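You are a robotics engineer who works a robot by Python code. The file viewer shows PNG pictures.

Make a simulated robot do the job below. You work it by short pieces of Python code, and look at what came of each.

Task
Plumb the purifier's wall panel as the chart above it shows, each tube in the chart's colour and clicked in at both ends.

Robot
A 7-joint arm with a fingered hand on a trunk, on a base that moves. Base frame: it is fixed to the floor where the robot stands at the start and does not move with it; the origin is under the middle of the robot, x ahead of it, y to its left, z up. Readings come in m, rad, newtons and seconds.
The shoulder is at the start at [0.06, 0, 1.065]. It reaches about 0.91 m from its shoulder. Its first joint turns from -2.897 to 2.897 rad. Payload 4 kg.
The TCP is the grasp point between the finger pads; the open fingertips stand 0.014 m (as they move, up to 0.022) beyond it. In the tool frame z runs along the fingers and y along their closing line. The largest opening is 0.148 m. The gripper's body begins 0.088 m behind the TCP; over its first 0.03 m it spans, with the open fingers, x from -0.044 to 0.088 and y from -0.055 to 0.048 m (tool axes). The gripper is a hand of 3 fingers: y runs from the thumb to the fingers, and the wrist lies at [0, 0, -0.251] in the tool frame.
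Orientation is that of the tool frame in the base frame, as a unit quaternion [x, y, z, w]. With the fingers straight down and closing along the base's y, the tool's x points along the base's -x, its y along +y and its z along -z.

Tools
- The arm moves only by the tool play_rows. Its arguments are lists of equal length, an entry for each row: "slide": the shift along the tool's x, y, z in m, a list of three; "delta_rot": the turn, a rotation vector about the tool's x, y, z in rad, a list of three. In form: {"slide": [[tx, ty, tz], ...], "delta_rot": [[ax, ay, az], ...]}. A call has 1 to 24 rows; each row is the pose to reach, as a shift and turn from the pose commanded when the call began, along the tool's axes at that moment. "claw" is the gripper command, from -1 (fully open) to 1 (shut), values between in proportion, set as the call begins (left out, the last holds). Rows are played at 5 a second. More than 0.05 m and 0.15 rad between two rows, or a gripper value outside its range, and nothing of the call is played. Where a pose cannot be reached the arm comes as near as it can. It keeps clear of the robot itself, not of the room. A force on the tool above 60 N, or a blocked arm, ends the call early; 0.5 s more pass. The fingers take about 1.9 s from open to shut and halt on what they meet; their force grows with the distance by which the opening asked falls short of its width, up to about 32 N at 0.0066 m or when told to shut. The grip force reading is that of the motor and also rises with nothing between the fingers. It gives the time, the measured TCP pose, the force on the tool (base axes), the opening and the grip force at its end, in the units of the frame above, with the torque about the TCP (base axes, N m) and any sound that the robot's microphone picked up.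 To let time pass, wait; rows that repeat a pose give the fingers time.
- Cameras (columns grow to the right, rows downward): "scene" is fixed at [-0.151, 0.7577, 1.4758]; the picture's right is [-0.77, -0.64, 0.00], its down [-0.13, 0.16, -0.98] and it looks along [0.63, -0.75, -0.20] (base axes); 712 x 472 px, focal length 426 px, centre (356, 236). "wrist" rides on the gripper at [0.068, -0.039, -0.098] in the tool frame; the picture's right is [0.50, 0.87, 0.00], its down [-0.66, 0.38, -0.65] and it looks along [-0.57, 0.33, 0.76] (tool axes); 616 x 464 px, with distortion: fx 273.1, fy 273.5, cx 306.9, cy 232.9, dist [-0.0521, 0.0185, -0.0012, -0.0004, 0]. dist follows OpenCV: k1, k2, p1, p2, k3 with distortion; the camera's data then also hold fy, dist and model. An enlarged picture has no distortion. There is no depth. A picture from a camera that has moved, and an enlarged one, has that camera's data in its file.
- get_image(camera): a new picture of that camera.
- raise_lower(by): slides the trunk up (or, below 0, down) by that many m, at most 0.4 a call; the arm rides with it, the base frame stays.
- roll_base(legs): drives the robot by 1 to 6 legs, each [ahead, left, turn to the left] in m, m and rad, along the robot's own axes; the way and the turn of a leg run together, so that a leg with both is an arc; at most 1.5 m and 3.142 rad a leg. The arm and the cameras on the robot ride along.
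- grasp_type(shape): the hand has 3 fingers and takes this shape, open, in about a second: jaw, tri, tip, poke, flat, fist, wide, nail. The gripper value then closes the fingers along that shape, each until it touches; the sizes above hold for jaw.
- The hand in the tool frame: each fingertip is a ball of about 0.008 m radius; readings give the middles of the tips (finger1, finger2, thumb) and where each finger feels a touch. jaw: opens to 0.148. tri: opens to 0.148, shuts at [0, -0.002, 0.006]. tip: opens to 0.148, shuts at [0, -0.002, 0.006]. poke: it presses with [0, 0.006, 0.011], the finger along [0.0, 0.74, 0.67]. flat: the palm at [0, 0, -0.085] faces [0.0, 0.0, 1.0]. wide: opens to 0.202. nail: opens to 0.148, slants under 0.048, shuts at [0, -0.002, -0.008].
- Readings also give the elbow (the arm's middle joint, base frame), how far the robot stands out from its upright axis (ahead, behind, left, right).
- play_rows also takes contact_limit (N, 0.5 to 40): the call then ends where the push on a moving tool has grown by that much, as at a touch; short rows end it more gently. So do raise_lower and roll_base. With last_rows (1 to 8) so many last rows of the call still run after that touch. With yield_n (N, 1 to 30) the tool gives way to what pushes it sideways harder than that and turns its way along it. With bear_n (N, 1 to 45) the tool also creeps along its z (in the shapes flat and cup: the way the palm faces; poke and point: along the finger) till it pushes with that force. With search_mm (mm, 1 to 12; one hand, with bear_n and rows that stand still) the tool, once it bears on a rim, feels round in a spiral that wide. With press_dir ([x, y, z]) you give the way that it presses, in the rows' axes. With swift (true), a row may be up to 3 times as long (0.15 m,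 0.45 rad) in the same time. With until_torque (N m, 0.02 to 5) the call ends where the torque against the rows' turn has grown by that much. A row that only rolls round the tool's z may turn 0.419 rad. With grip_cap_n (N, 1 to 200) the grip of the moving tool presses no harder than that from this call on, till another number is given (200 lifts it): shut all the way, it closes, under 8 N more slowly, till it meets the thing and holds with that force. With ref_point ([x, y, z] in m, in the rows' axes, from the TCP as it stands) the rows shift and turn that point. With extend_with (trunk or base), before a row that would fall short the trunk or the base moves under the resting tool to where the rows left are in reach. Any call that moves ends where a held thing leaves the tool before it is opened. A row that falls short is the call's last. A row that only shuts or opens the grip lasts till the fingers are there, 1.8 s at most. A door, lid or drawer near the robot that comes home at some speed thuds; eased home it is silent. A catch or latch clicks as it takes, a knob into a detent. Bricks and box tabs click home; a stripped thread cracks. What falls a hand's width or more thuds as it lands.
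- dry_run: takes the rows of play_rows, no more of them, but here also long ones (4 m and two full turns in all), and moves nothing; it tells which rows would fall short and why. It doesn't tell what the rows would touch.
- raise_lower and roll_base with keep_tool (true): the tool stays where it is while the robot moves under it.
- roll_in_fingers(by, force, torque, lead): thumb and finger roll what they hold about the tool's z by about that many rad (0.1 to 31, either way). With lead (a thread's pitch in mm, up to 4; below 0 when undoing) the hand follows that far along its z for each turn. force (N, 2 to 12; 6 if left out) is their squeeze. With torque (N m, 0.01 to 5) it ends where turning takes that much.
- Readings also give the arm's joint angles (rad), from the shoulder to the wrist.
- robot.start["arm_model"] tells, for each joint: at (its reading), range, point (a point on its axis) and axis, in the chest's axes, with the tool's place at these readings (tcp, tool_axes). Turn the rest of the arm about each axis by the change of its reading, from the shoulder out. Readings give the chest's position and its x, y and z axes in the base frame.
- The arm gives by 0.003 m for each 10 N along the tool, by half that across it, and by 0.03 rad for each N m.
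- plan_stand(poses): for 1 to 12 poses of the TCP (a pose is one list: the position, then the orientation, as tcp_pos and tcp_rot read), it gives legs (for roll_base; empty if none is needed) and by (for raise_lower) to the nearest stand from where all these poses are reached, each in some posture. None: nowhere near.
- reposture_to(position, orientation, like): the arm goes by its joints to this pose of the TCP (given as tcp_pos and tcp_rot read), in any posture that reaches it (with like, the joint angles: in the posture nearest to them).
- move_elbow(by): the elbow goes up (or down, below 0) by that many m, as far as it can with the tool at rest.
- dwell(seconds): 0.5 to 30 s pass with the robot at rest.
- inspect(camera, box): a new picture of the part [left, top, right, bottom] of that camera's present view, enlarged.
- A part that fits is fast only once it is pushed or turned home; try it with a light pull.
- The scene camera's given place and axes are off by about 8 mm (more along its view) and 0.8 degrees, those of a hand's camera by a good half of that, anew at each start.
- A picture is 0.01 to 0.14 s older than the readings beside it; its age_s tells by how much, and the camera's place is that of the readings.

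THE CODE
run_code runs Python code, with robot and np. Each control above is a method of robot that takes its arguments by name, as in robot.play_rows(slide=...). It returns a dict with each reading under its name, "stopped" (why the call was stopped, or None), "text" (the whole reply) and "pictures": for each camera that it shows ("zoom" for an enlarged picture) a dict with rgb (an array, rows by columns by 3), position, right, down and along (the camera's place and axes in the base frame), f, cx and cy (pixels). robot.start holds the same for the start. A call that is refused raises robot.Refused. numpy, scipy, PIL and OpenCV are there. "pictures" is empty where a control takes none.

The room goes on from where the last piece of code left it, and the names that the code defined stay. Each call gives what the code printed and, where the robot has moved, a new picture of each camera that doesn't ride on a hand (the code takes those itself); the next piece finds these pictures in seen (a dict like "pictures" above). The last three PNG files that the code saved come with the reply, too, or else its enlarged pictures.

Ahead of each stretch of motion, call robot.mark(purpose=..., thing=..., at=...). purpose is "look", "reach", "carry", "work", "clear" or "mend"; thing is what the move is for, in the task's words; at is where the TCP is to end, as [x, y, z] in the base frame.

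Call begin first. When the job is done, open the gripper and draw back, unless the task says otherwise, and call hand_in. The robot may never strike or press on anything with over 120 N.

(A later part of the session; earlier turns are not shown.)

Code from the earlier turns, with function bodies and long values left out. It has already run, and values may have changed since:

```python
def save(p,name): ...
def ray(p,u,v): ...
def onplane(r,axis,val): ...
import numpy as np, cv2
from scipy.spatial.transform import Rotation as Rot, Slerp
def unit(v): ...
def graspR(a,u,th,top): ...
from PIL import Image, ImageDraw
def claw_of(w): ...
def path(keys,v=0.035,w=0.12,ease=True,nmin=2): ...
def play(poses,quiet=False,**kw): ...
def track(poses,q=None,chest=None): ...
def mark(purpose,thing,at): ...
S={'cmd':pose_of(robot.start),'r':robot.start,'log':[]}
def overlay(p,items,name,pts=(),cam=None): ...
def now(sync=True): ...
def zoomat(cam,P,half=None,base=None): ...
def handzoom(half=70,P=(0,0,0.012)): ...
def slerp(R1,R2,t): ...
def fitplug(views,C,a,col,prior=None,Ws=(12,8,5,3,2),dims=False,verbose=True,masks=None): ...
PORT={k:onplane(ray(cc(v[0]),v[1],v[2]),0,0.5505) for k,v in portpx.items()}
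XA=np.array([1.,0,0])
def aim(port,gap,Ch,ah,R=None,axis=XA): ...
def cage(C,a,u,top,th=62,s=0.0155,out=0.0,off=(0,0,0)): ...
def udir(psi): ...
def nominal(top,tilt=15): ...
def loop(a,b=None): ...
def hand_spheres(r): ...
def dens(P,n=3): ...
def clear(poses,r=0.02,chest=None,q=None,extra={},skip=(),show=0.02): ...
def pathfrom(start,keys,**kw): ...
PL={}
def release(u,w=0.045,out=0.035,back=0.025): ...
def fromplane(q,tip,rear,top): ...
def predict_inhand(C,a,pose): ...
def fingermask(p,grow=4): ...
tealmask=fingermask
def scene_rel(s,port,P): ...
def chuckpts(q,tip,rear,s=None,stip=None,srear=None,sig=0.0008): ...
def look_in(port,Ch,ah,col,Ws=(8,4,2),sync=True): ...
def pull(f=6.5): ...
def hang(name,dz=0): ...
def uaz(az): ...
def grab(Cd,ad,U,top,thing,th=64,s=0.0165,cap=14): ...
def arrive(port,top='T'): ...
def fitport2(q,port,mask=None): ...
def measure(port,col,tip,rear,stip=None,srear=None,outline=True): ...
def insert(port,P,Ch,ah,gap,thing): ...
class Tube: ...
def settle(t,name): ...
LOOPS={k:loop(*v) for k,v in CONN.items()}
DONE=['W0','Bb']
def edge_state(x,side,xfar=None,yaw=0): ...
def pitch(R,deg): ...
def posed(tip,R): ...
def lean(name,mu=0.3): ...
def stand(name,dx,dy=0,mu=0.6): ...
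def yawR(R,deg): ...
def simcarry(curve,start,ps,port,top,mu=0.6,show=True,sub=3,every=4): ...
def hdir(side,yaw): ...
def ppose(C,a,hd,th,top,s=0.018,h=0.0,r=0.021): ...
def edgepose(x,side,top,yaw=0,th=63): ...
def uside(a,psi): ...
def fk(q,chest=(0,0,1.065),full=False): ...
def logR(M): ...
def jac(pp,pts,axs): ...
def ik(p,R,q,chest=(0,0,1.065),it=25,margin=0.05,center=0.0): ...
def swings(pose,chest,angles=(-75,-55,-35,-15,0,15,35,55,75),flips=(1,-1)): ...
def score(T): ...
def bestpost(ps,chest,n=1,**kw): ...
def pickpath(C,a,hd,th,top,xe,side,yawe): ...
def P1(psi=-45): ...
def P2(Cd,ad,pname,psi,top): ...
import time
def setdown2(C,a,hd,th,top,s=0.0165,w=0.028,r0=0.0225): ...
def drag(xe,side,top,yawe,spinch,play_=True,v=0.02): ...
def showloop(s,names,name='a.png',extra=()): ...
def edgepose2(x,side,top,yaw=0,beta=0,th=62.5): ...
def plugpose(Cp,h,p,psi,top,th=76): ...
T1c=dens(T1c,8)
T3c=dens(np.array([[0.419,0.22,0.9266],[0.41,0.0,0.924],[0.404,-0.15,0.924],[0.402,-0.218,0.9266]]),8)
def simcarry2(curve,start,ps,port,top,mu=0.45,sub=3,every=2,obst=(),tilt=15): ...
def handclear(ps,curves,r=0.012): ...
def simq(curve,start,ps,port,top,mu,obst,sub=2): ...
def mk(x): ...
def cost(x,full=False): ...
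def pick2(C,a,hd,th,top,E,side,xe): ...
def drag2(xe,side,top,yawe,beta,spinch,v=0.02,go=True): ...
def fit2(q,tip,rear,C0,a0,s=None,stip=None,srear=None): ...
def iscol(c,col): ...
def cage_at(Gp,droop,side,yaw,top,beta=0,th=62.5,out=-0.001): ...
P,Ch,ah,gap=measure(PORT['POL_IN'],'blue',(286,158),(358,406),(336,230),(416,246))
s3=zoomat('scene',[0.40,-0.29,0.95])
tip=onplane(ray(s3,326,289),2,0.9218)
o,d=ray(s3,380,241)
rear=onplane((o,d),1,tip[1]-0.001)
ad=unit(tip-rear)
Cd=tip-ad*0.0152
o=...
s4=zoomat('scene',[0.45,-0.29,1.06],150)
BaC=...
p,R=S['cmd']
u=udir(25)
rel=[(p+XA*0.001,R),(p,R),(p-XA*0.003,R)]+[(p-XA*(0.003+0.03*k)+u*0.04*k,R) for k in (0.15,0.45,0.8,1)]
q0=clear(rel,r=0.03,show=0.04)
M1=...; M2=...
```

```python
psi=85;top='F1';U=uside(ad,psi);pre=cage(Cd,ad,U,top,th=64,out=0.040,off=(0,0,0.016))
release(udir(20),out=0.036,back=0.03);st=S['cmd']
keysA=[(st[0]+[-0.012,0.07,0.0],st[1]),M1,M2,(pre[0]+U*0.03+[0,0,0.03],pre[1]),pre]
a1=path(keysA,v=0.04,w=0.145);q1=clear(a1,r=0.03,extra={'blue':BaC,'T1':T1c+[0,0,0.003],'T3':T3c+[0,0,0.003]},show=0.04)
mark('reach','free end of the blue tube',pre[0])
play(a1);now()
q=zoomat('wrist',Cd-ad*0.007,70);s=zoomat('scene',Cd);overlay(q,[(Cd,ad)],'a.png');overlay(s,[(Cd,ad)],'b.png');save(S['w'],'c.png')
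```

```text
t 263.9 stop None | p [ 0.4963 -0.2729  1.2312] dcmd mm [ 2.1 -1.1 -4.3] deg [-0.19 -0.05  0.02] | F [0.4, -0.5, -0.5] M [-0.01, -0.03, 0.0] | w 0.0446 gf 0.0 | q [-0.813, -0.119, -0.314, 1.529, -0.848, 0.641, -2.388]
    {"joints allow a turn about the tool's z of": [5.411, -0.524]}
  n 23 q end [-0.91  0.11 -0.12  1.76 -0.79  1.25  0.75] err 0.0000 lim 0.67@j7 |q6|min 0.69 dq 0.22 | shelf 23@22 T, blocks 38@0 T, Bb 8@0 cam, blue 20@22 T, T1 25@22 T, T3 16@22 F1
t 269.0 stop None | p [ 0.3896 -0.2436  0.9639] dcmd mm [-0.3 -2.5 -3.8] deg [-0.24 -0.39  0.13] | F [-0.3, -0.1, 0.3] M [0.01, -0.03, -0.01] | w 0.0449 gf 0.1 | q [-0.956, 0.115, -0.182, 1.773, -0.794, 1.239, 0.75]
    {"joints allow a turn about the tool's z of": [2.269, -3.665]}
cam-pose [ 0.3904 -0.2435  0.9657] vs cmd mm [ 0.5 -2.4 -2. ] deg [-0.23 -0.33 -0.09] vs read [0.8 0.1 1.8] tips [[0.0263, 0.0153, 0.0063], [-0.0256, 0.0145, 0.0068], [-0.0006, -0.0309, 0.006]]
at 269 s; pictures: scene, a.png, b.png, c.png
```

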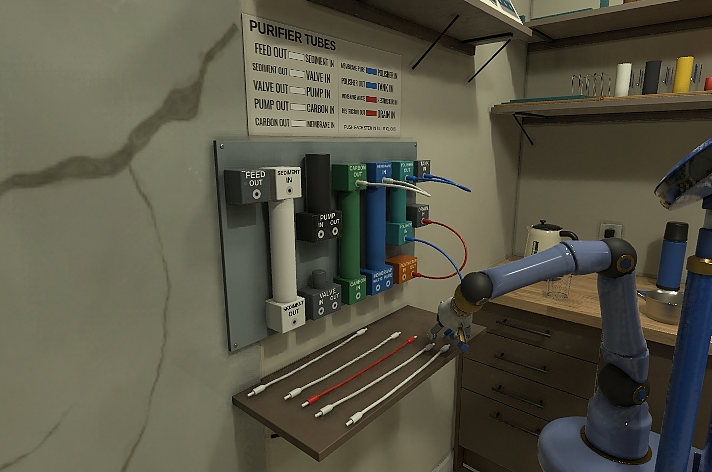

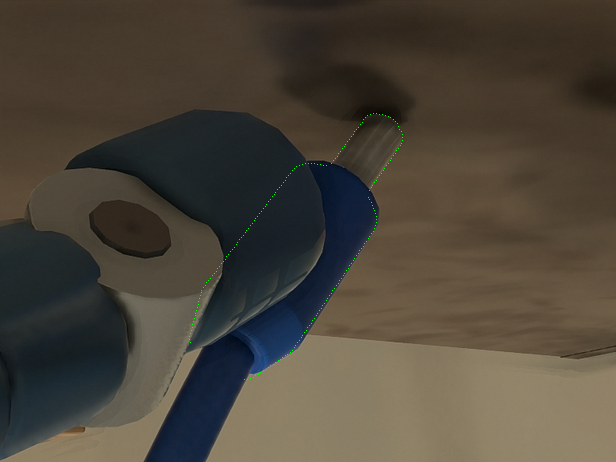

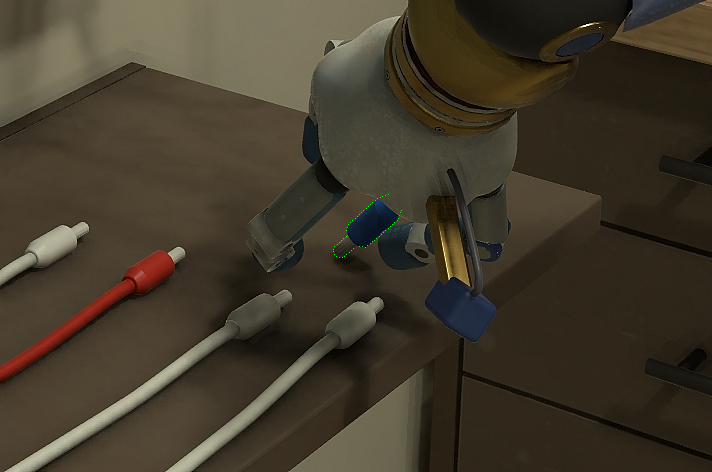

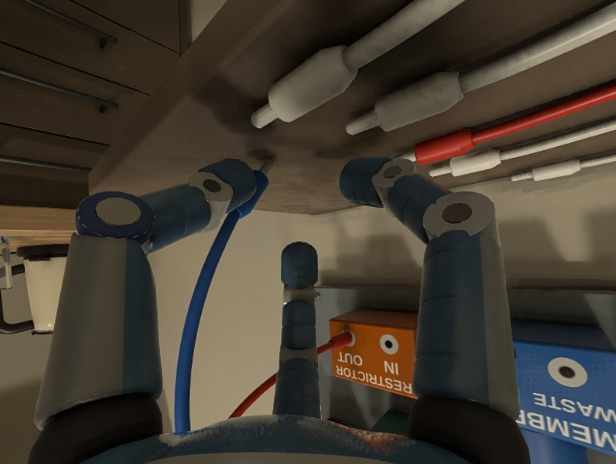

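```python
WTHR=35
C,a,_=fitplug([q,s],Cd,ad,'blue',masks=[tealmask(q),tealmask(s,1)],Ws=(4,2),prior=lambda C_,a_:list((C_-Cd)/0.0015)+list((a_-ad)/0.05))
Cd,ad=C,a
for psi_ in (85,75):
    U=uside(ad,psi_);g=cage(Cd,ad,U,top,th=64,s=0.017)
    ps=path([cage(Cd,ad,U,top,th=64,s=0.017,out=0.020,off=(0,0,0.008)),g],v=0.011)
    clear(ps,r=0.026,extra={'T1':T1c+[0,0,0.003],'T3':T3c+[0,0,0.003]},show=0.03);clear([g],r=0.012,show=0.03)
```

```text
C [ 0.4009 -0.2824  0.9333] a [ 0.645  -0.0377 -0.7632] n [96, 38] med res [0.2, 0.55]
  n 6 q end [-0.94  0.09 -0.21  1.87 -0.83  1.22  0.81] err 0.0001 lim 0.70@j4 |q6|min 1.22 dq 0.02 | shelf 7@5 T, T1 23@5 F1, T3 15@2 F1
  n 1 q end [-0.94  0.09 -0.21  1.87 -0.83  1.22  0.81] err 0.0000 lim 0.70@j4 |q6|min 1.22 dq 0.00 | shelf 13@0 T
  n 6 q end [-0.92  0.1  -0.22  1.81 -0.74  1.24  0.88] err 0.0001 lim 0.74@j6 |q6|min 1.24 dq 0.04 | shelf 6@5 T, T1 27@0 T, T3 17@0 F1
  n 1 q end [-0.92  0.1  -0.22  1.81 -0.74  1.24  0.88] err 0.0000 lim 0.75@j4 |q6|min 1.24 dq 0.00 | shelf 12@0 T
at 269 s; pictures: none, as the robot has not moved
```

```python
U=uside(ad,85);g=cage(Cd,ad,U,top,th=64,s=0.017,off=(0,0,0.001))
ps=path([cage(Cd,ad,U,top,th=64,s=0.017,out=0.020,off=(0,0,0.009)),g],v=0.011)
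mark('reach','free end of the blue tube',g[0])
play(ps,claw=claw_of(0.036))
r=play([g]*3,claw=1,grip_cap_n=12)
now(False);q=handzoom();save(q,'a.png')
```

```text
t 270.4 stop None | p [ 0.3882 -0.2791  0.9508] dcmd mm [1.  0.3 0. ] deg [0.41 0.14 0.02] | F [-0.2, -0.2, 0.7] M [0.01, 0.01, -0.02] | w 0.0355 gf 0.1 | q [-0.93, 0.089, -0.202, 1.855, -0.824, 1.222, 0.799]
    {"joints allow a turn about the tool's z of": [2.094, -3.665]}
t 272.3 stop None | p [ 0.3886 -0.2792  0.9506] dcmd mm [ 1.4  0.2 -0.2] deg [ 0.24  0.22 -0.13] | F [0.8, 0.2, -0.1] M [0.03, -0.02, -0.01] | w 0.0075 gf 8.6 | q [-0.929, 0.091, -0.202, 1.855, -0.822, 1.222, 0.798]
    {'mean force': [0.01, 0.11, 0.08], 'touch': [[0.0039, 0.0036, 0.0069], [-0.0085, 0.0052, 0.0047], [-0.0008, -0.0048, 0.0056]], "joints allow a turn about the tool's z of": [2.094, -3.665]}
cam-pose [ 0.3874 -0.2773  0.9511] vs cmd mm [0.2 2.1 0.3] deg [ 0.31  0.16 -0.12] vs read [-1.2  1.9  0.5] tips [[0.0088, 0.0056, 0.005], [-0.0135, 0.0084, 0.0059], [-0.0005, -0.0101, 0.0053]]
at 272 s; pictures: scene, a.png
```

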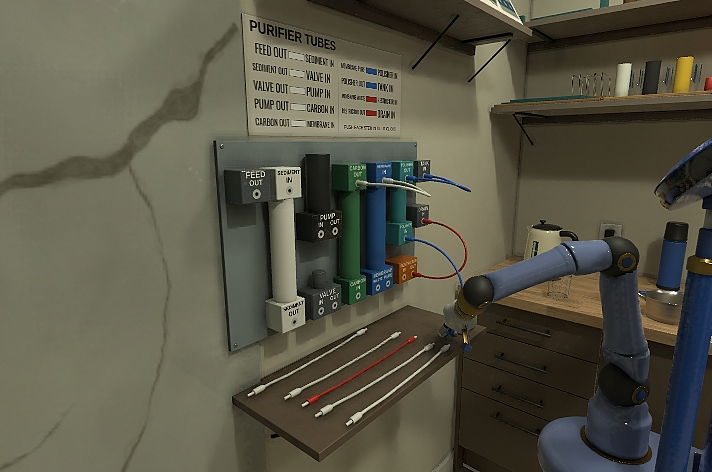

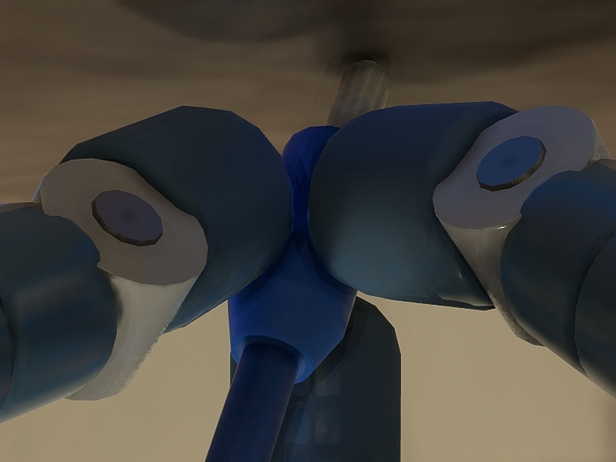

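```python
Ch,ah=nominal(top,14);port=PORT['MEM_PURE'];psi=88;G=aim(port,0.026,Ch,ah,graspR(XA,udir(psi),76,top));g=S['cmd']
ps=path([(g[0]+[0.005,0.005,0.07],slerp(g[1],G[1],0.3)),(G[0]-XA*0.035,G[1]),G],v=0.03,w=0.11)
clear(ps+[aim(port,x,Ch,ah,G[1]) for x in (0.005,-0.016)],r=0.012,show=0.04)
mark('carry','blue tube to MEMBRANE PURE',G[0])
r=play(ps,claw=1,grip_cap_n=21)
q,s,P=arrive(port)
```

```text
n 13 q end [-0.91  0.25 -0.21  1.82 -1.85  1.    1.67] err 0.0000 lim 0.56@j4 |q6|min 1.00 dq 0.13 | shelf 26@0 T, blocks 4@12 F1
t 275.0 stop None | p [ 0.4915 -0.2014  1.0739] dcmd mm [ 2.8 -0.5 -1.5] deg [ 0.43  0.44 -0.1 ] | F [0.1, 0.0, -0.6] M [0.02, 0.0, 0.01] | w 0.0082 gf 15.0 | q [-0.932, 0.166, -0.154, 1.922, -1.824, 1.082, 1.663]
    {'touch': [[0.0026, 0.0041, 0.0062], [-0.0087, 0.0062, 0.0049], [-0.001, -0.0045, 0.0047]], "joints allow a turn about the tool's z of": [1.222, -4.538]}
cam-pose [ 0.4918 -0.2007  1.0737] vs cmd mm [ 3.1  0.2 -1.7] deg [ 0.33  0.47 -0.1 ] vs read [ 0.3  0.7 -0.2] tips [[0.0079, 0.0052, 0.0053], [-0.0122, 0.0079, 0.0062], [-0.0002, -0.009, 0.0051]]
port [ 0.5504 -0.2011  1.0734] R [9.45   3.6534] n [72, 72] res 0.25
   vs table mm [-0.   1.  -1.9]
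at 275 s; pictures: scene, a.png, b.png
```

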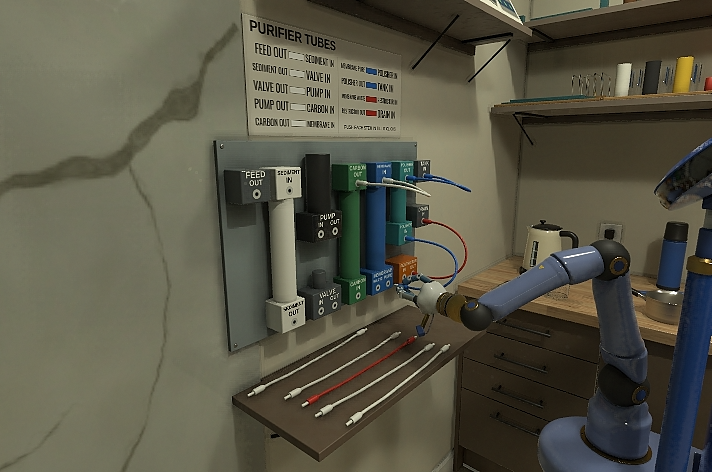

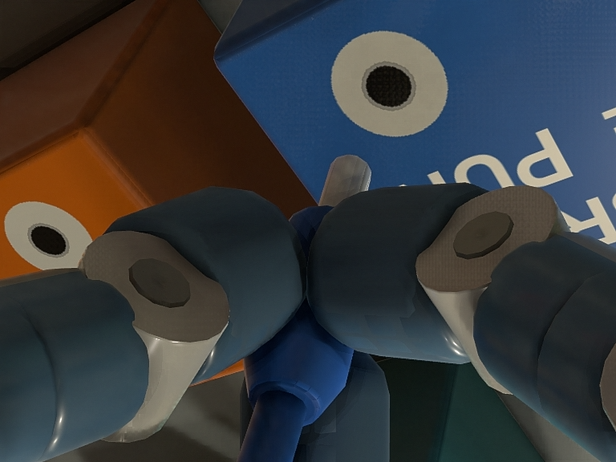

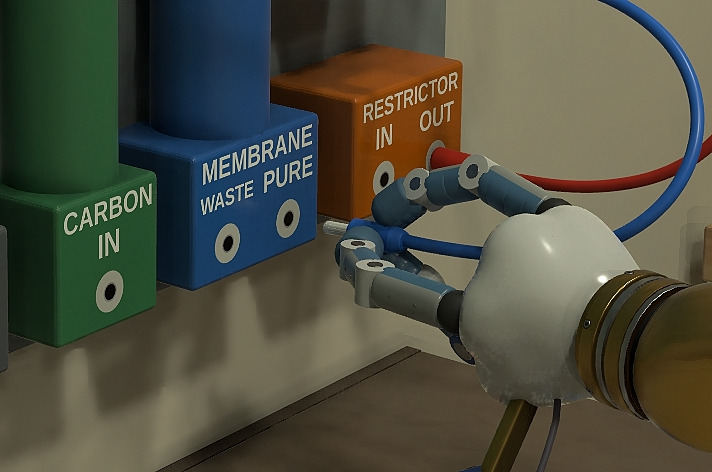

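```python
WTHR=55
P,Ch,ah,gap=measure(PORT['MEM_PURE'],'blue',(350,168),(282,404),(324,227),(405,240))
print(P,Ch,ah,gap)
```

```text
pts res [ 0.3 -0.4  0.   0.4  0.2  0.6 -0.8  0.5  0.2  0.8 -0.6 -0.7 -0.6]
   tilt from z 15.6 toward az 16 | s [15.4 19.5 18.8] dist [11.2 11.5 10.4] tip [0.0059 0.0036 0.0385]
C [0.0013 0.0029 0.0241] a [0.2353 0.0786 0.9688] n [68] med res [0.27]
   tilt from z 14.4 toward az 18 | s [16.5 20.2 19.7] dist [11.4 11.1 10.8] tip [0.0051 0.0042 0.0395]
   outline vs points: tip mm [-0.8  0.6  1.1] deg 1.4
   scene: port along ray mm [0.5] res [ 0.9 -1.   0.4]
tip-port mm [-19.7  -2.4   0.2] axis deg (left,up) [ 0.7 -3.7]
[ 0.5509 -0.2013  1.0736] [0.0016 0.0027 0.0236] [0.2467 0.077  0.966 ] 0.01965572365379209
at 275 s; pictures: a.png, b.png
```

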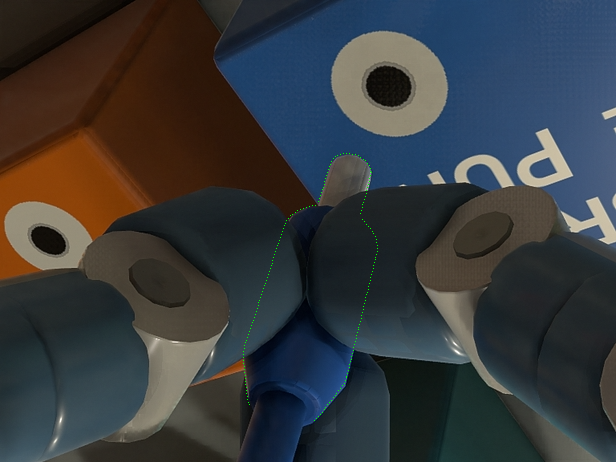

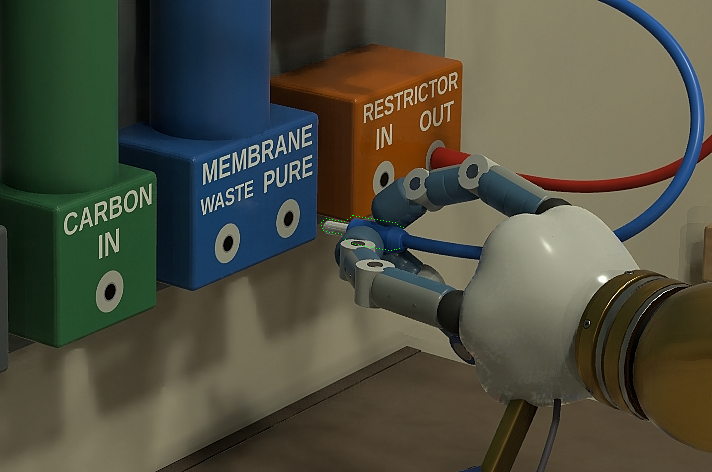

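```python
ok=insert(PORT['MEM_PURE'],P,Ch,ah,gap,'push the blue stem into MEMBRANE PURE till it clicks')
```

```text
t 277.9 stop None | p [ 0.5168 -0.1978  1.0712] dcmd mm [-3.3  0.   0.3] deg [-0.16  0.03  0.23] | F [-4.0, -0.2, -1.2] M [0.0, 0.04, -0.01] | w 0.0083 gf 21.0 | q [-0.902, 0.251, -0.173, 1.868, -1.906, 1.089, 1.754]
    {'touch': [[0.0024, 0.0031, 0.0061], [-0.0089, 0.0061, 0.005], [-0.001, -0.0036, 0.005]], "joints allow a turn about the tool's z of": [1.222, -4.712]}
cam-pose [ 0.5176 -0.1971  1.0719] vs cmd mm [-2.4  0.7  1. ] deg [-0.03 -0.01  0.11] vs read [0.8 0.7 0.7] tips [[0.0077, 0.0043, 0.0053], [-0.0121, 0.0085, 0.005], [-0.0002, -0.009, 0.0051]]
tip-port mm [6.1 0.8 1. ] axis deg (left,up) [0.1 0. ]
t 279.9 stop None | p [ 0.529  -0.1973  1.0726] dcmd mm [-6.6 -0.2  0.7] deg [ 0.03 -0.19  0.  ] | F [-17.6, -1.9, -2.9] M [-0.02, -0.04, -0.09] | w 0.0094 gf 21.6 | q [-0.885, 0.281, -0.178, 1.831, -1.911, 1.065, 1.754]
    {'touch': [[0.0017, 0.0035, 0.0055], [-0.0086, 0.0042, 0.0047], [-0.001, -0.0043, 0.0051]], "joints allow a turn about the tool's z of": [1.222, -4.712], 'heard': 'snap'}
t 281.2 stop None | p [ 0.5272 -0.1988  1.0702] dcmd mm [ 4.8 -1.7 -1.7] deg [-0.02 -0.01  0.01] | F [8.8, -0.1, 0.2] M [0.0, 0.01, 0.07] | w 0.0078 gf 21.1 | q [-0.888, 0.267, -0.175, 1.847, -1.915, 1.072, 1.756]
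    {'mean force': [8.9, 0.01, 0.36], 'touch': [[0.0036, 0.0044, 0.006], [-0.0089, 0.0064, 0.0046], [-0.0012, -0.0045, 0.0045]], "joints allow a turn about the tool's z of": [1.222, -4.712]}
   moved back mm 1.8
cam-pose [ 0.5278 -0.197   1.0712] vs cmd mm [ 5.3  0.2 -0.7] deg [0.04 0.03 0.08] vs read [0.6 1.8 1. ] tips [[0.0079, 0.0049, 0.004], [-0.0132, 0.008, 0.0048], [-0.0002, -0.009, 0.0051]]
tip-port mm [16.2  1.   0.3] axis deg (left,up) [ 0.2 -0. ]
SNAP
at 281 s; pictures: scene, a.png, b.png
```

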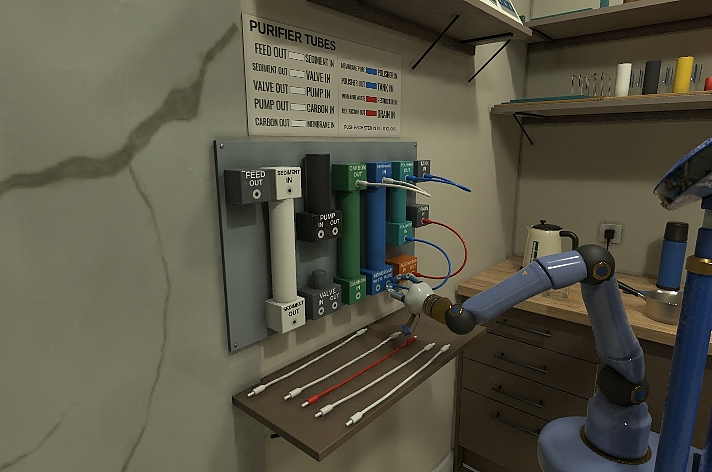

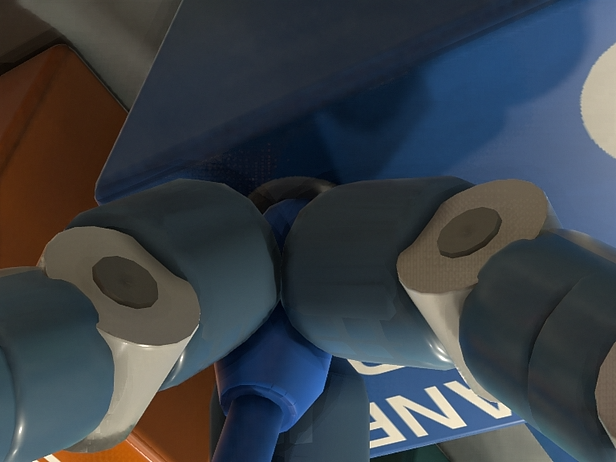

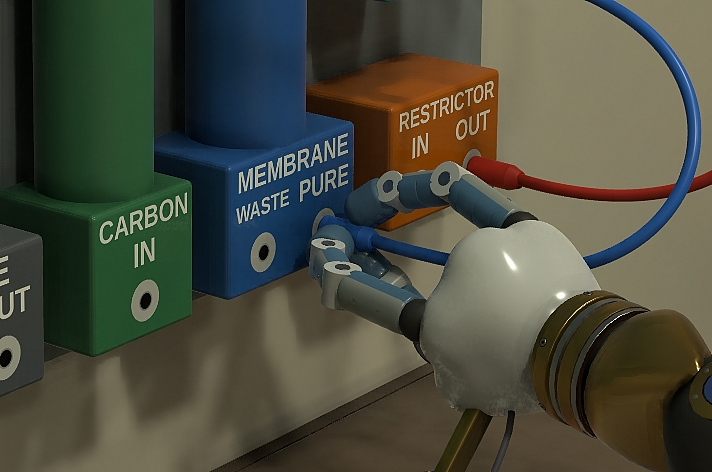

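```python
r=release(udir(100),out=0.05,back=0.04)
DONE.append('Ba');now()
s=zoomat('scene',[0.46,-0.27,1.13],90);save(S['w'],'b.png')
showloop(s,['Rb','Ba']);print(np.round(LOOPS['Ba'][::2],3))
def handclr(ps,curves,r=0.012):
    H,Rr,L=hand_spheres(r);o={}
    for k,c in curves.items():
        Cv=dens(c);m=(9,'')
        for p,R in ps:
            d=np.linalg.norm((p+H@R.T)[:,None]-Cv[None],axis=2).min(1)-Rr-0.0035;j=d.argmin()
            if d[j]<m[0]:m=(d[j],L[j])
        o[k]='%.0f %s'%(m[0]*1e3,m[1])
    return o
for top in ('T','F1'):
    Ch,ah=nominal(top,14)
    for psi in range(-180,180,30):
        R=graspR(XA,udir(psi),76,top);ps=[aim(PORT['RES_IN'],g,Ch,ah,R) for g in (-0.016,0,0.03,0.06)]
        print(top,psi,handclr(ps,{k:LOOPS[k] for k in ('Rb','Ba')}),'open',handclr(ps[:1],{k:LOOPS[k] for k in ('Rb','Ba')},0.026))
```

```text
t 283.0 stop None | p [ 0.4805 -0.1484  1.0641] dcmd mm [ 1.1 -0.5  0.9] deg [-0.02 -0.01  0.01] | F [0.4, -0.4, 0.4] M [0.03, 0.0, 0.06] | w 0.046 gf 0.1 | q [-1.033, 0.29, -0.161, 1.84, -1.815, 1.206, 1.719]
    {"joints allow a turn about the tool's z of": [1.222, -4.712]}
cam-pose [ 0.4815 -0.1481  1.0642] vs cmd mm [ 2.1 -0.2  0.9] deg [-0.04 -0.    0.09] vs read [1.  0.3 0.1] tips [[0.0259, 0.0153, 0.0061], [-0.0257, 0.0146, 0.006], [-0.0001, -0.0308, 0.005]]
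[[ 0.55  -0.202  1.075]
 [ 0.501 -0.202  1.071]
 [ 0.463 -0.205  1.066]
 [ 0.425 -0.215  1.069]
 [ 0.396 -0.234  1.085]
 [ 0.386 -0.258  1.114]
 [ 0.398 -0.277  1.145]
 [ 0.427 -0.287  1.169]
 [ 0.463 -0.29   1.184]
 [ 0.501 -0.289  1.191]
 [ 0.55  -0.288  1.196]]
T -180 {'Rb': '1 F2', 'Ba': '-6 F1'} open {'Rb': '0 F2', 'Ba': '16 palm'}
T -150 {'Rb': '4 palm', 'Ba': '5 F1'} open {'Rb': '4 palm', 'Ba': '17 F1'}
T -120 {'Rb': '1 body', 'Ba': '18 F2'} open {'Rb': '1 body', 'Ba': '36 F1'}
T -90 {'Rb': '-23 palm', 'Ba': '2 F2'} open {'Rb': '-23 palm', 'Ba': '30 palm'}
T -60 {'Rb': '-4 body', 'Ba': '-5 F2'} open {'Rb': '-4 body', 'Ba': '20 body'}
T -30 {'Rb': '-2 cam', 'Ba': '-7 F2'} open {'Rb': '5 palm', 'Ba': '3 body'}
T 0 {'Rb': '-20 cam', 'Ba': '-15 body'} open {'Rb': '-6 F1', 'Ba': '-15 body'}
T 30 {'Rb': '-0 F1', 'Ba': '-28 body'} open {'Rb': '-2 F1', 'Ba': '-28 body'}
T 60 {'Rb': '19 F1', 'Ba': '-28 body'} open {'Rb': '16 F1', 'Ba': '-27 body'}
T 90 {'Rb': '29 F2', 'Ba': '-20 body'} open {'Rb': '29 F2', 'Ba': '-20 body'}
T 120 {'Rb': '15 F2', 'Ba': '-7 palm'} open {'Rb': '13 F2', 'Ba': '-6 body'}
T 150 {'Rb': '-6 F2', 'Ba': '-6 F1'} open {'Rb': '-9 F2', 'Ba': '0 cam'}
F1 -180 {'Rb': '1 T', 'Ba': '-6 F2'} open {'Rb': '0 T', 'Ba': '16 palm'}
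F1 -150 {'Rb': '4 palm', 'Ba': '5 F2'} open {'Rb': '4 palm', 'Ba': '17 F2'}
F1 -120 {'Rb': '1 cam', 'Ba': '18 T'} open {'Rb': '1 body', 'Ba': '36 F2'}
F1 -90 {'Rb': '-23 palm', 'Ba': '2 T'} open {'Rb': '-23 palm', 'Ba': '30 palm'}
F1 -60 {'Rb': '-4 body', 'Ba': '-5 T'} open {'Rb': '-4 body', 'Ba': '-1 cam'}
F1 -30 {'Rb': '5 palm', 'Ba': '-7 T'} open {'Rb': '5 palm', 'Ba': '3 body'}
F1 0 {'Rb': '-4 F2', 'Ba': '-15 body'} open {'Rb': '-6 F2', 'Ba': '-15 body'}
F1 30 {'Rb': '-0 F2', 'Ba': '-28 body'} open {'Rb': '-2 F2', 'Ba': '-28 body'}
F1 60 {'Rb': '19 F2', 'Ba': '-28 body'} open {'Rb': '16 F2', 'Ba': '-27 body'}
F1 90 {'Rb': '29 T', 'Ba': '-20 body'} open {'Rb': '29 T', 'Ba': '-20 body'}
F1 120 {'Rb': '15 T', 'Ba': '-7 palm'} open {'Rb': '13 T', 'Ba': '-6 body'}
F1 150 {'Rb': '-6 T', 'Ba': '-6 F2'} open {'Rb': '-9 T', 'Ba': '12 body'}
at 283 s; pictures: scene, b.png, a.png
```

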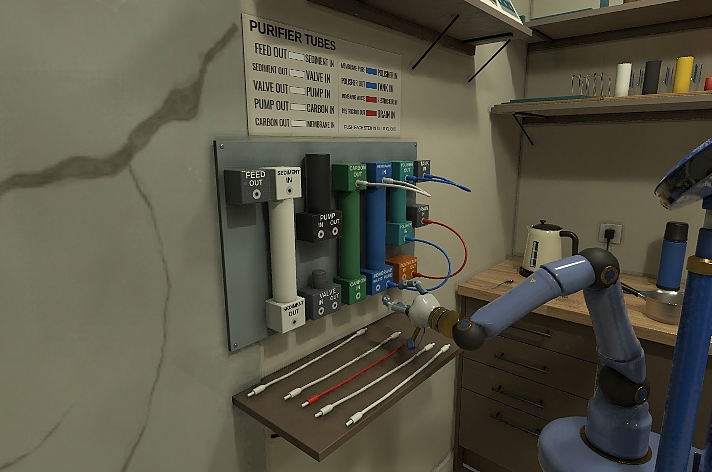

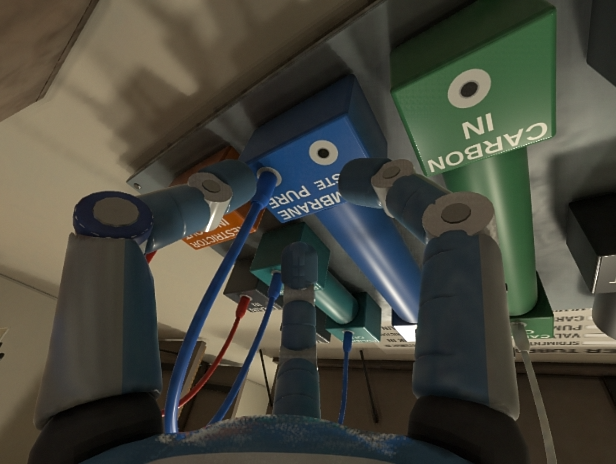

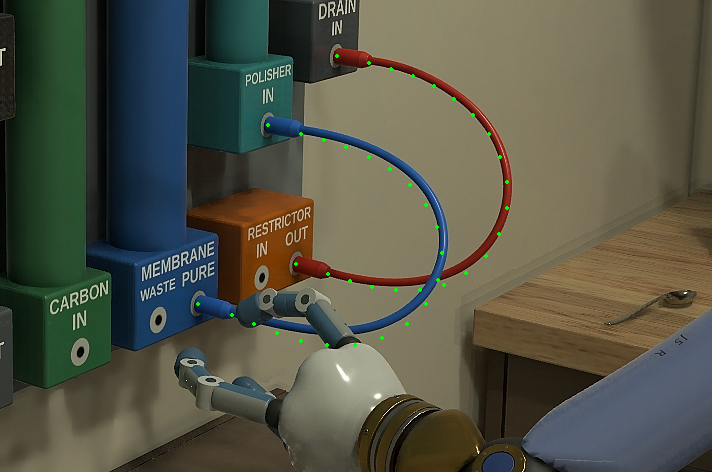

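```python
C5,a5=PL['T5L']
T7c=dens(np.array([[0.516,0.223,0.9266],[0.516,0.0,0.924],[0.516,-0.218,0.9266]]),12)
def P5(psi=55,top='F1',xe=0.47,ret=False):
    E=edgepose2(xe,1,top,3,0);pk=pick2(C5,a5,hdir(1,10),50,top,E,1,xe);Ch,ah=nominal(top,14);port=PORT['MEM_WASTE'];G=aim(port,0.026,Ch,ah,graspR(XA,udir(psi),76,top))
    keys=[(E[0]+[0.005,0.03,0.10],E[1]),plugpose((0.55,0.39,1.30),58,0,0,top),plugpose((0.43,0.22,1.32),25,0,10,top),plugpose((0.39,-0.06,1.15),5,0,psi*0.7,top),(G[0]-XA*0.06,G[1]),G]
    ps=pathfrom(E,keys,v=0.042,w=0.135)
    if ret: return E,pk,ps
    return pk+ps+[aim(port,g,Ch,ah,G[1]) for g in (0.005,-0.016)]
E,pk,ps=P5(ret=True);print(len(ps))
curve=edge_state(0.47,1,xfar=0.464)[2]
t=simcarry2(curve,E,ps,'MEM_WASTE','F1',mu=0.4,obst={'T1':T1c,'T3':T3c,'T7':T7c,'Ba':LOOPS['Ba']})
t0=time.time()
for ch in [(-0.086,0.0,0.88),(-0.086,-0.1,0.88),(-0.086,0.1,0.88),(-0.086,0.0,0.96),(-0.05,-0.05,0.92),(-0.12,0.1,0.92),(-0.12,0.0,0.92)]:
    o=[]
    for psi in (40,70):
        b=bestpost(P5(psi),ch)
        o.append('%d %.2f@%d%s q7 %.1f'%(psi,b[0][0],b[0][1],'+' if b[0][2][5]>0 else '-',b[0][2][6]) if b else 'none')
    print(ch,' | '.join(o),round(time.time()-t0))
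```

```text
27
   mu 0.4 tip [[0.46, -0.05, 0.92], [0.46, -0.02, 0.92], [0.46, 0.02, 0.92], [0.45, 0.08, 0.92], [0.44, 0.19, 0.92], [0.39, 0.2, 0.96], [0.32, 0.16, 0.97], [0.27, 0.11, 0.95], [0.25, 0.06, 0.91], [0.23, 0.0, 0.87], [0.23, -0.05, 0.83], [0.24, -0.11, 0.78], [0.29, -0.15, 0.74], [0.3, -0.16, 0.75], [0.3, -0.16, 0.77]] rest C [ 0.29  -0.155  0.79 ] a [-0.35 -0.   -0.94] {'T1': (0.014, 29), 'T3': (0.018, 9), 'T7': (0.052, 0), 'Ba': (0.048, 29)}
(-0.086, 0.0, 0.88) 40 -0.00@0+ q7 -0.7 | 70 0.05@-35+ q7 -0.4 4
(-0.086, -0.1, 0.88) 40 -2.82@55+ q7 -0.7 | 70 -2.63@-55+ q7 0.2 11
(-0.086, 0.1, 0.88) 40 0.26@-15+ q7 -0.7 | 70 0.07@0+ q7 -0.8 13
(-0.086, 0.0, 0.96) 40 -0.29@-15+ q7 -0.8 | 70 -0.55@-15+ q7 -0.8 16
(-0.05, -0.05, 0.92) 40 -0.12@55+ q7 -1.0 | 70 -0.98@-15+ q7 -0.7 21
(-0.12, 0.1, 0.92) 40 0.26@-35+ q7 -0.5 | 70 0.13@0+ q7 -0.9 23
(-0.12, 0.0, 0.92) 40 -0.08@55+ q7 -0.9 | 70 -0.08@-15+ q7 -0.6 25
at 283 s; pictures: none, as the robot has not moved
```

```python
def P5(psi=50,top='F1',xe=0.47,ret=False):
    E=edgepose2(xe,1,top,3,0);pk=pick2(C5,a5,hdir(1,10),50,top,E,1,xe);Ch,ah=nominal(top,14);port=PORT['MEM_WASTE'];G=aim(port,0.026,Ch,ah,graspR(XA,udir(psi),76,top))
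    keys=[(E[0]+[0.005,0.03,0.10],E[1]),plugpose((0.55,0.40,1.30),58,0,0,top),plugpose((0.46,0.24,1.31),22,0,10,top),plugpose((0.45,-0.08,1.13),0,0,psi*0.8,top),G]
    ps=pathfrom(E,keys,v=0.045,w=0.14)
    if ret: return E,pk,ps
    return pk+ps+[aim(port,g,Ch,ah,G[1]) for g in (0.005,-0.016)]
E,pk,ps=P5(ret=True);print(len(ps))
t=simcarry2(curve,E,ps,'MEM_WASTE','F1',mu=0.4,obst={'T1':T1c,'T3':T3c,'T7':T7c,'Ba':LOOPS['Ba']})
for ch in [(-0.086,0.0,0.88),(-0.086,0.08,0.88),(-0.086,0.0,0.82),(-0.086,0.08,0.82),(-0.12,0.05,0.88),(-0.086,0.15,0.88)]:
    o=[]
    for psi in (35,55):
        b=bestpost(P5(psi),ch)
        o.append('%d %.2f@%d%s q7 %.1f'%(psi,b[0][0],b[0][1],'+' if b[0][2][5]>0 else '-',b[0][2][6]) if b else 'none')
    print(ch,' | '.join(o))
ch=(-0.086,0.08,0.88);b=bestpost(P5(45),ch);print(np.round(track(P5(45),b[0][2],ch)[::2],2))
```

```text
24
   mu 0.4 tip [[0.46, -0.04, 0.92], [0.46, -0.01, 0.92], [0.46, 0.04, 0.92], [0.45, 0.11, 0.92], [0.43, 0.22, 0.94], [0.37, 0.21, 0.97], [0.32, 0.16, 0.95], [0.29, 0.1, 0.92], [0.28, 0.04, 0.88], [0.28, -0.02, 0.83], [0.3, -0.09, 0.78], [0.31, -0.14, 0.75], [0.3, -0.15, 0.76], [0.29, -0.15, 0.78]] rest C [ 0.29  -0.151  0.79 ] a [-0.35  0.01 -0.94] {'T1': (0.014, 26), 'T3': (0.02, 8), 'T7': (0.052, 0), 'Ba': (0.048, 26)}
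(-0.086, 0.0, 0.88) 35 0.02@-15+ q7 -0.6 | 55 0.19@-15+ q7 -0.6
(-0.086, 0.08, 0.88) 35 0.35@-35+ q7 -0.5 | 55 0.01@0+ q7 -0.8
(-0.086, 0.0, 0.82) 35 -14.44@-75- q7 -2.8 | 55 -15.50@0+ q7 -0.6
(-0.086, 0.08, 0.82) 35 -2.61@-35+ q7 -0.4 | 55 -2.27@35+ q7 -0.8
(-0.12, 0.05, 0.88) 35 -0.19@-35+ q7 -0.4 | 55 0.10@0+ q7 -0.7
(-0.086, 0.15, 0.88) 35 0.46@-15+ q7 -0.8 | 55 0.31@-35+ q7 -0.6
[[ 0.93  0.57  1.08  1.58  0.4   1.1  -0.47  0.    0.  ]
 [ 0.86  0.55  1.08  1.56  0.38  1.09 -0.42  0.    0.  ]
 [ 0.74  0.55  1.06  1.53  0.34  1.07 -0.35  0.    0.  ]
 [ 0.61  0.56  1.02  1.48  0.29  1.06 -0.27  0.    0.  ]
 [ 0.47  0.58  0.98  1.42  0.22  1.05 -0.19  0.    0.  ]
 [ 0.4   0.61  0.95  1.43  0.18  1.01 -0.17  0.    0.  ]
 [ 0.4   0.62  0.95  1.45  0.18  0.98 -0.18  0.    0.  ]
 [ 0.35  0.59  0.95  1.29  0.18  1.09 -0.08  0.    0.  ]
 [ 0.31  0.56  0.96  1.1   0.22  1.16  0.03  0.    0.  ]
 [ 0.28  0.53  0.96  0.94  0.27  1.12  0.16  0.    0.  ]
 [ 0.28  0.47  0.95  0.85  0.31  1.    0.3   0.    0.  ]
 [ 0.45  0.24  0.94  1.    0.38  0.8   0.42  0.    0.  ]
 [ 0.82 -0.15  0.86  1.3   0.77  0.77  0.29  0.    0.  ]
 [ 0.82 -0.37  0.59  1.55  0.94  0.76  0.09  0.    0.  ]
 [ 0.77 -0.44  0.43  1.76  1.    0.66 -0.15  0.    0.  ]
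 [ 0.69 -0.42  0.28  1.93  1.11  0.53 -0.48  0.    0.  ]
 [ 0.56 -0.34  0.09  2.05  1.38  0.4  -0.98  0.    0.  ]
 [ 0.53 -0.17 -0.04  2.07  1.86  0.42 -1.66  0.    0.  ]
 [ 0.56 -0.05 -0.05  2.04  2.04  0.48 -1.92  0.    0.  ]
 [ 0.53  0.06 -0.02  1.92  2.1   0.43 -1.96  0.    0.  ]]
at 283 s; pictures: none, as the robot has not moved
```

```python
def P6(Cd,ad,pname,pg,psi,top,ret=False,via=None):
    Ch,ah=nominal(top,14);U=uside(ad,pg);g=cage(Cd,ad,U,top,th=63);port=PORT[pname];G=aim(port,0.026,Ch,ah,graspR(XA,udir(psi),76,top))
    dps=(psi-pg+180)%360-180
    keys=[plugpose((0.285,Cd[1]*0.8+port[1]*0.2,0.93),0,-75,pg+dps*0.15,top),plugpose((0.35,Cd[1]*0.3+port[1]*0.7,1.03),0,-25,pg+dps*0.6,top),plugpose((0.45,port[1],1.055),0,0,psi,top),G]
    ps=pathfrom(g,keys,v=0.035,w=0.125)
    if ret: return g,ps
    return [cage(Cd,ad,U,top,th=63,out=0.04),g]+ps+[aim(port,x,Ch,ah,G[1]) for x in (0.005,-0.016)]
Cd6=np.array([0.29,-0.154,0.79]);ad6=unit([-0.35,0,-0.94]);t0=time.time()
for y in (0.1,-0.05,-0.2,-0.32):
  for z in (0.66,0.74):
    ch=(-0.086,y,z);o=[]
    for top in ('T','F1'):
        b=bestpost(P6(Cd6,ad6,'RES_IN',155,-135,top),ch)
        o.append('%s %.2f@%d%s q7 %.1f'%(top,b[0][0],b[0][1],'+' if b[0][2][5]>0 else '-',b[0][2][6]) if b else 'none')
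    print(ch,' | '.join(o),round(time.time()-t0))
ch=(-0.086,-0.2,0.70);p6=P6(Cd6,ad6,'RES_IN',155,-135,'F1')
for sc,an,q in bestpost(p6,ch,n=8): print(round(sc,2),an,np.round(q,2),end='');clear(p6,r=0.013,chest=ch,q=q,show=0.03)
```

```text
(-0.086, 0.1, 0.66) T 0.50@0+ q7 -0.2 | F1 0.26@55- q7 0.2 2
(-0.086, 0.1, 0.74) T 0.47@0+ q7 -0.2 | F1 0.35@55- q7 0.1 4
(-0.086, -0.05, 0.66) T 0.44@15+ q7 -0.1 | F1 0.16@55- q7 0.6 6
(-0.086, -0.05, 0.74) T 0.29@75- q7 2.4 | F1 0.29@75- q7 0.3 9
(-0.086, -0.2, 0.66) T 0.06@-15+ q7 1.1 | F1 0.06@-15+ q7 -1.0 10
(-0.086, -0.2, 0.74) T 0.10@0+ q7 0.8 | F1 0.10@0+ q7 -1.3 13
(-0.086, -0.32, 0.66) T 0.14@15+ q7 1.1 | F1 0.14@15+ q7 -1.0 13
(-0.086, -0.32, 0.74) T 0.03@55+ q7 0.4 | F1 -0.08@15+ q7 -0.9 15
0.2 0 [-0.4  -0.21  0.    1.8  -0.21  1.56 -1.29]  n 24 q end [-1.13 -0.33 -1.22  1.77 -1.02 -0.33 -2.18] err 0.0001 lim 0.45@j6 |q6|min 0.04 dq 0.16 | shelf 11@1 palm, blocks 3@23 F1, Rb 7@23 palm, Ba 20@20 F2
0.07 -15 [-1.55 -0.37 -0.83  1.8  -0.46  1.67 -0.96]  n 24 q end [-1.8  -1.18 -0.87  1.77 -2.06  0.64 -2.  ] err 0.0000 lim 0.24@j2 |q6|min 0.64 dq 0.17 | shelf 11@1 palm, blocks 3@23 F1, Rb 7@23 palm, Ba 20@20 F2
0.04 75 [ 1.49 -0.9   0.88  1.8  -2.57 -1.76  0.85]  n 24 q end [ 0.71 -0.07  0.3   1.77 -1.08 -0.66 -1.78] err 0.0001 lim 0.25@j6 |q6|min 0.66 dq 0.28 | shelf 11@1 palm, blocks 3@23 F1, Rb 7@23 palm, Ba 20@20 F2
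-0.07 -35 [-1.81 -0.5  -0.92  1.8   2.56 -1.76  2.34]  n 24 q end [-1.92 -1.3  -0.77  1.77  1.04 -0.79  1.01] err 0.0000 lim 0.13@j2 |q6|min 0.79 dq 0.15 | shelf 11@1 palm, blocks 3@23 F1, Rb 7@23 palm, Ba 20@20 F2
-0.07 -35 [-1.81 -0.5  -0.92  1.8  -0.58  1.76 -0.8 ]  n 24 q end [-1.92 -1.3  -0.77  1.77 -2.1   0.79 -2.13] err 0.0000 lim 0.13@j2 |q6|min 0.79 dq 0.15 | shelf 11@1 palm, blocks 3@23 F1, Rb 7@23 palm, Ba 20@20 F2
-0.37 55 [ 1.26 -0.69  0.93  1.8  -2.75 -1.63  1.09]  n 24 q end [-0.12 -0.08 -0.48  1.77 -1.09 -0.6  -1.84] err 0.0001 lim 0.10@j5 |q6|min 0.35 dq 0.43 | shelf 11@1 palm, blocks 3@23 F1, Rb 7@23 palm, Ba 20@20 F2
-0.41 15 [ 0.75 -0.37  0.83  1.8   0.07  1.53 -1.64]  n 24 q end [-1.33 -0.55 -1.19  1.77 -0.46 -0.15 -2.95] err 0.0001 lim 0.05@j7 |q6|min 0.03 dq 0.23 | shelf 11@1 palm, blocks 3@23 F1, Rb 7@23 palm, Ba 20@20 F2
-0.49 35 [ 1.01 -0.5   0.92  1.8   0.21  1.56 -1.82]  n 24 q end [-1.33 -0.55 -1.19  1.77 -0.46 -0.15 -2.95] err 0.0001 lim 0.05@j7 |q6|min 0.03 dq 0.27 | shelf 11@1 palm, blocks 3@23 F1, Rb 7@23 palm, Ba 20@20 F2
at 283 s; pictures: none, as the robot has not moved
```

```python
ch0=np.array(S['r']['chest position']);q=np.array(S['r']['joint angles']);Q=[]
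for y in np.linspace(ch0[1],0.13,28):
    q=ik(*S['cmd'],q,[ch0[0],y,ch0[2]])[0];Q.append(q)
print(np.round(np.array(Q)[::3],2))
ch=np.array([ch0[0],0.13,ch0[2]]);st=S['cmd']
Bpre=ppose(C5,a5,hdir(1,10),50,'F1',h=0.02)
keysA=[(np.array([0.47,0.0,1.08]),slerp(st[1],Bpre[1],0.45)),(Bpre[0]+[0,-0.02,0.04],slerp(st[1],Bpre[1],0.95)),Bpre]
a1=path(keysA,v=0.04,w=0.14);q1=clear(a1,r=0.028,chest=ch,q=q,show=0.04)
for psi in (35,50):
    p5=P5(psi);clear(p5,r=0.013,chest=ch,q=q1,show=0.04);print(score(track(p5,q1,ch)))
Image.fromarray(robot.start['pictures']['wrist']['rgb']).save('a.png');Image.fromarray(robot.start['pictures']['scene']['rgb']).save('b.png');print({k:np.round(v,2) for k,v in robot.start['pictures']['wrist'].items() if k in('position','along','right')})
```

```text
[[-1.03  0.29 -0.16  1.83 -1.81  1.21  1.72]
 [-0.98  0.17 -0.2   2.   -1.91  1.15  1.79]
 [-0.92  0.06 -0.26  2.14 -2.02  1.08  1.86]
 [-0.85 -0.04 -0.33  2.25 -2.16  1.    1.93]
 [-0.77 -0.12 -0.42  2.33 -2.34  0.91  2.02]
 [-0.7  -0.18 -0.54  2.36 -2.56  0.82  2.13]
 [-0.74 -0.22 -0.78  2.36 -2.81  0.75  2.26]
 [-1.21 -0.57 -1.23  2.32 -2.81  0.76  1.86]
 [-1.26 -0.85 -1.29  2.25 -2.81  0.69  1.57]
 [-1.25 -1.   -1.32  2.13 -2.81  0.56  1.4 ]]
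  n 15 q end [-0.33  0.5  -0.88  1.48 -1.96 -1.72  2.17] err 0.0000 lim 0.15@j5 |q6|min 0.05 dq 0.29 | shelf 18@14 T
  n 39 q end [-1.46 -0.33 -1.91  1.79 -1.43 -0.25  1.46] err 0.0904 lim 0.05@j7 |q6|min 0.25 dq 0.43 | shelf 2@12 F2, blocks 3@38 F1, Ba 6@38 F2
-9.513421752892526
  n 39 q end [-1.58 -0.24 -2.09  1.84 -1.07 -0.33  0.94] err 0.0883 lim 0.05@j7 |q6|min 0.33 dq 0.44 | shelf 2@12 F2, blocks 3@38 F1, Ba 14@38 F2
-9.253635992700982
{'position': array([ 0.17, -0.31,  1.09]), 'right': array([-0.5 ,  0.87, -0.  ]), 'along': array([ 0.57,  0.33, -0.76])}
at 283 s; pictures: a.png, b.png
```

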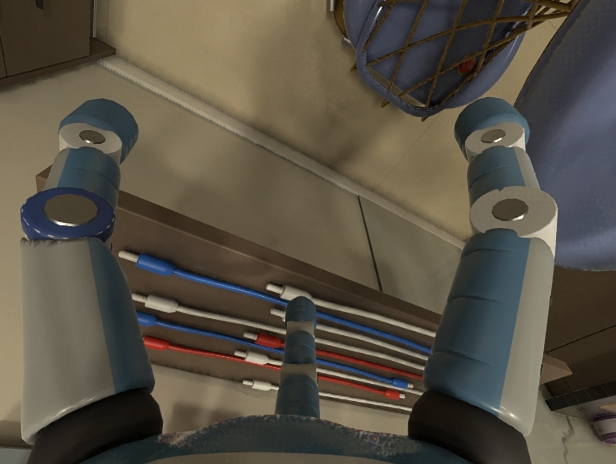

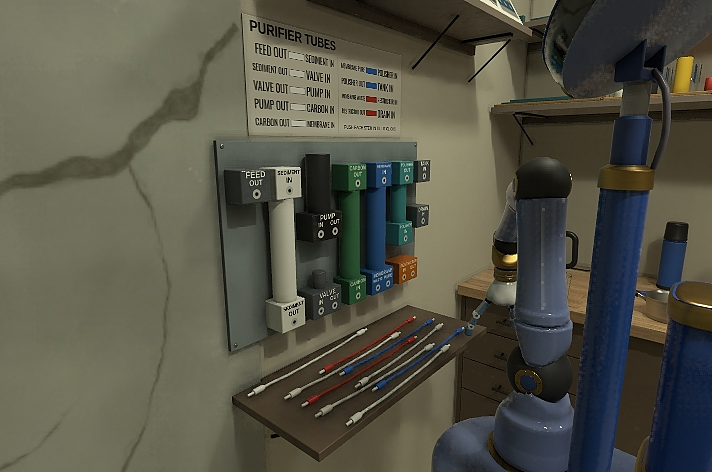

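```python
w0=dict(robot.start['pictures']['wrist']);w0['dist']=[-0.0521,0.0185,-0.0012,-0.0004,0];w0['fy']=273.5
for uv in ((545,385),(555,408),(612,385),(600,425),(465,245),(100,60)): print(uv,np.round(onplane(ray(w0,*uv),2,0),2))
Image.fromarray(w0['rgb'][230:464,430:616]).resize((744,936),Image.LANCZOS).save('a.png')
q=np.array(S['r']['joint angles']);st=(S['cmd'][0]+[0,0.55,0],S['cmd'][1])
keysA=[plugpose((0.47,0.33,1.04),10,-45,60,'F1'),plugpose((0.46,0.22,1.0),60,-50,10,'F1'),Bpre]
a1=pathfrom(st,keysA,v=0.04,w=0.14);q1=clear(a1,r=0.028,chest=ch,q=q,show=0.04)
for psi in (35,50):
    p5=P5(psi);clear(p5,r=0.013,chest=ch,q=q1,show=0.04);print(score(track(p5,q1,ch)))
print([(round(sc,2),an,np.round(q_,2).tolist()) for sc,an,q_ in bestpost(P5(45),ch,n=5)])
```

```text
(545, 385) [1.58 3.5  0.  ]
(555, 408) [1.96 4.41 0.  ]
(612, 385) [1.22 4.13 0.  ]
(600, 425) [2.06 5.77 0.  ]
(465, 245) [0.62 0.96 0.  ]
(100, 60) [ 0.66 -0.86  0.  ]
  n 16 q end [-0.01  0.4  -0.4   1.48  1.    1.56 -0.89] err 0.0001 lim 0.45@j6 |q6|min 0.93 dq 0.23 | shelf 18@15 T
  n 39 q end [-1.35 -0.57 -1.61  1.79  0.11 -0.01 -0.26] err 0.0001 lim 0.48@j6 |q6|min 0.00 dq 0.24 | shelf 2@12 F2, blocks 3@38 F1, Ba 6@38 F2
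-0.19892964163660531
  n 39 q end [-1.35 -0.53 -1.63  1.84 -0.06 -0.12 -0.31] err 0.0001 lim 0.48@j6 |q6|min 0.04 dq 0.25 | shelf 2@12 F2, blocks 3@38 F1, Ba 14@38 F2
-0.012796417856066694
[(np.float64(0.31), -35, [0.98, 0.59, 1.04, 1.53, 0.4, 1.2, -0.54]), (np.float64(0.27), -15, [0.65, 0.43, 0.5, 1.53, 0.7, 1.32, -0.75]), (np.float64(-0.1), 0, [0.28, 0.39, 0.0, 1.53, 0.88, 1.43, -0.86]), (np.float64(-0.21), 15, [-0.08, 0.43, -0.49, 1.53, 1.04, 1.55, -0.95]), (np.float64(-0.66), -75, [-2.02, -1.07, -1.46, 1.53, -0.34, 1.18, 0.01])]
at 283 s; pictures: a.png
```

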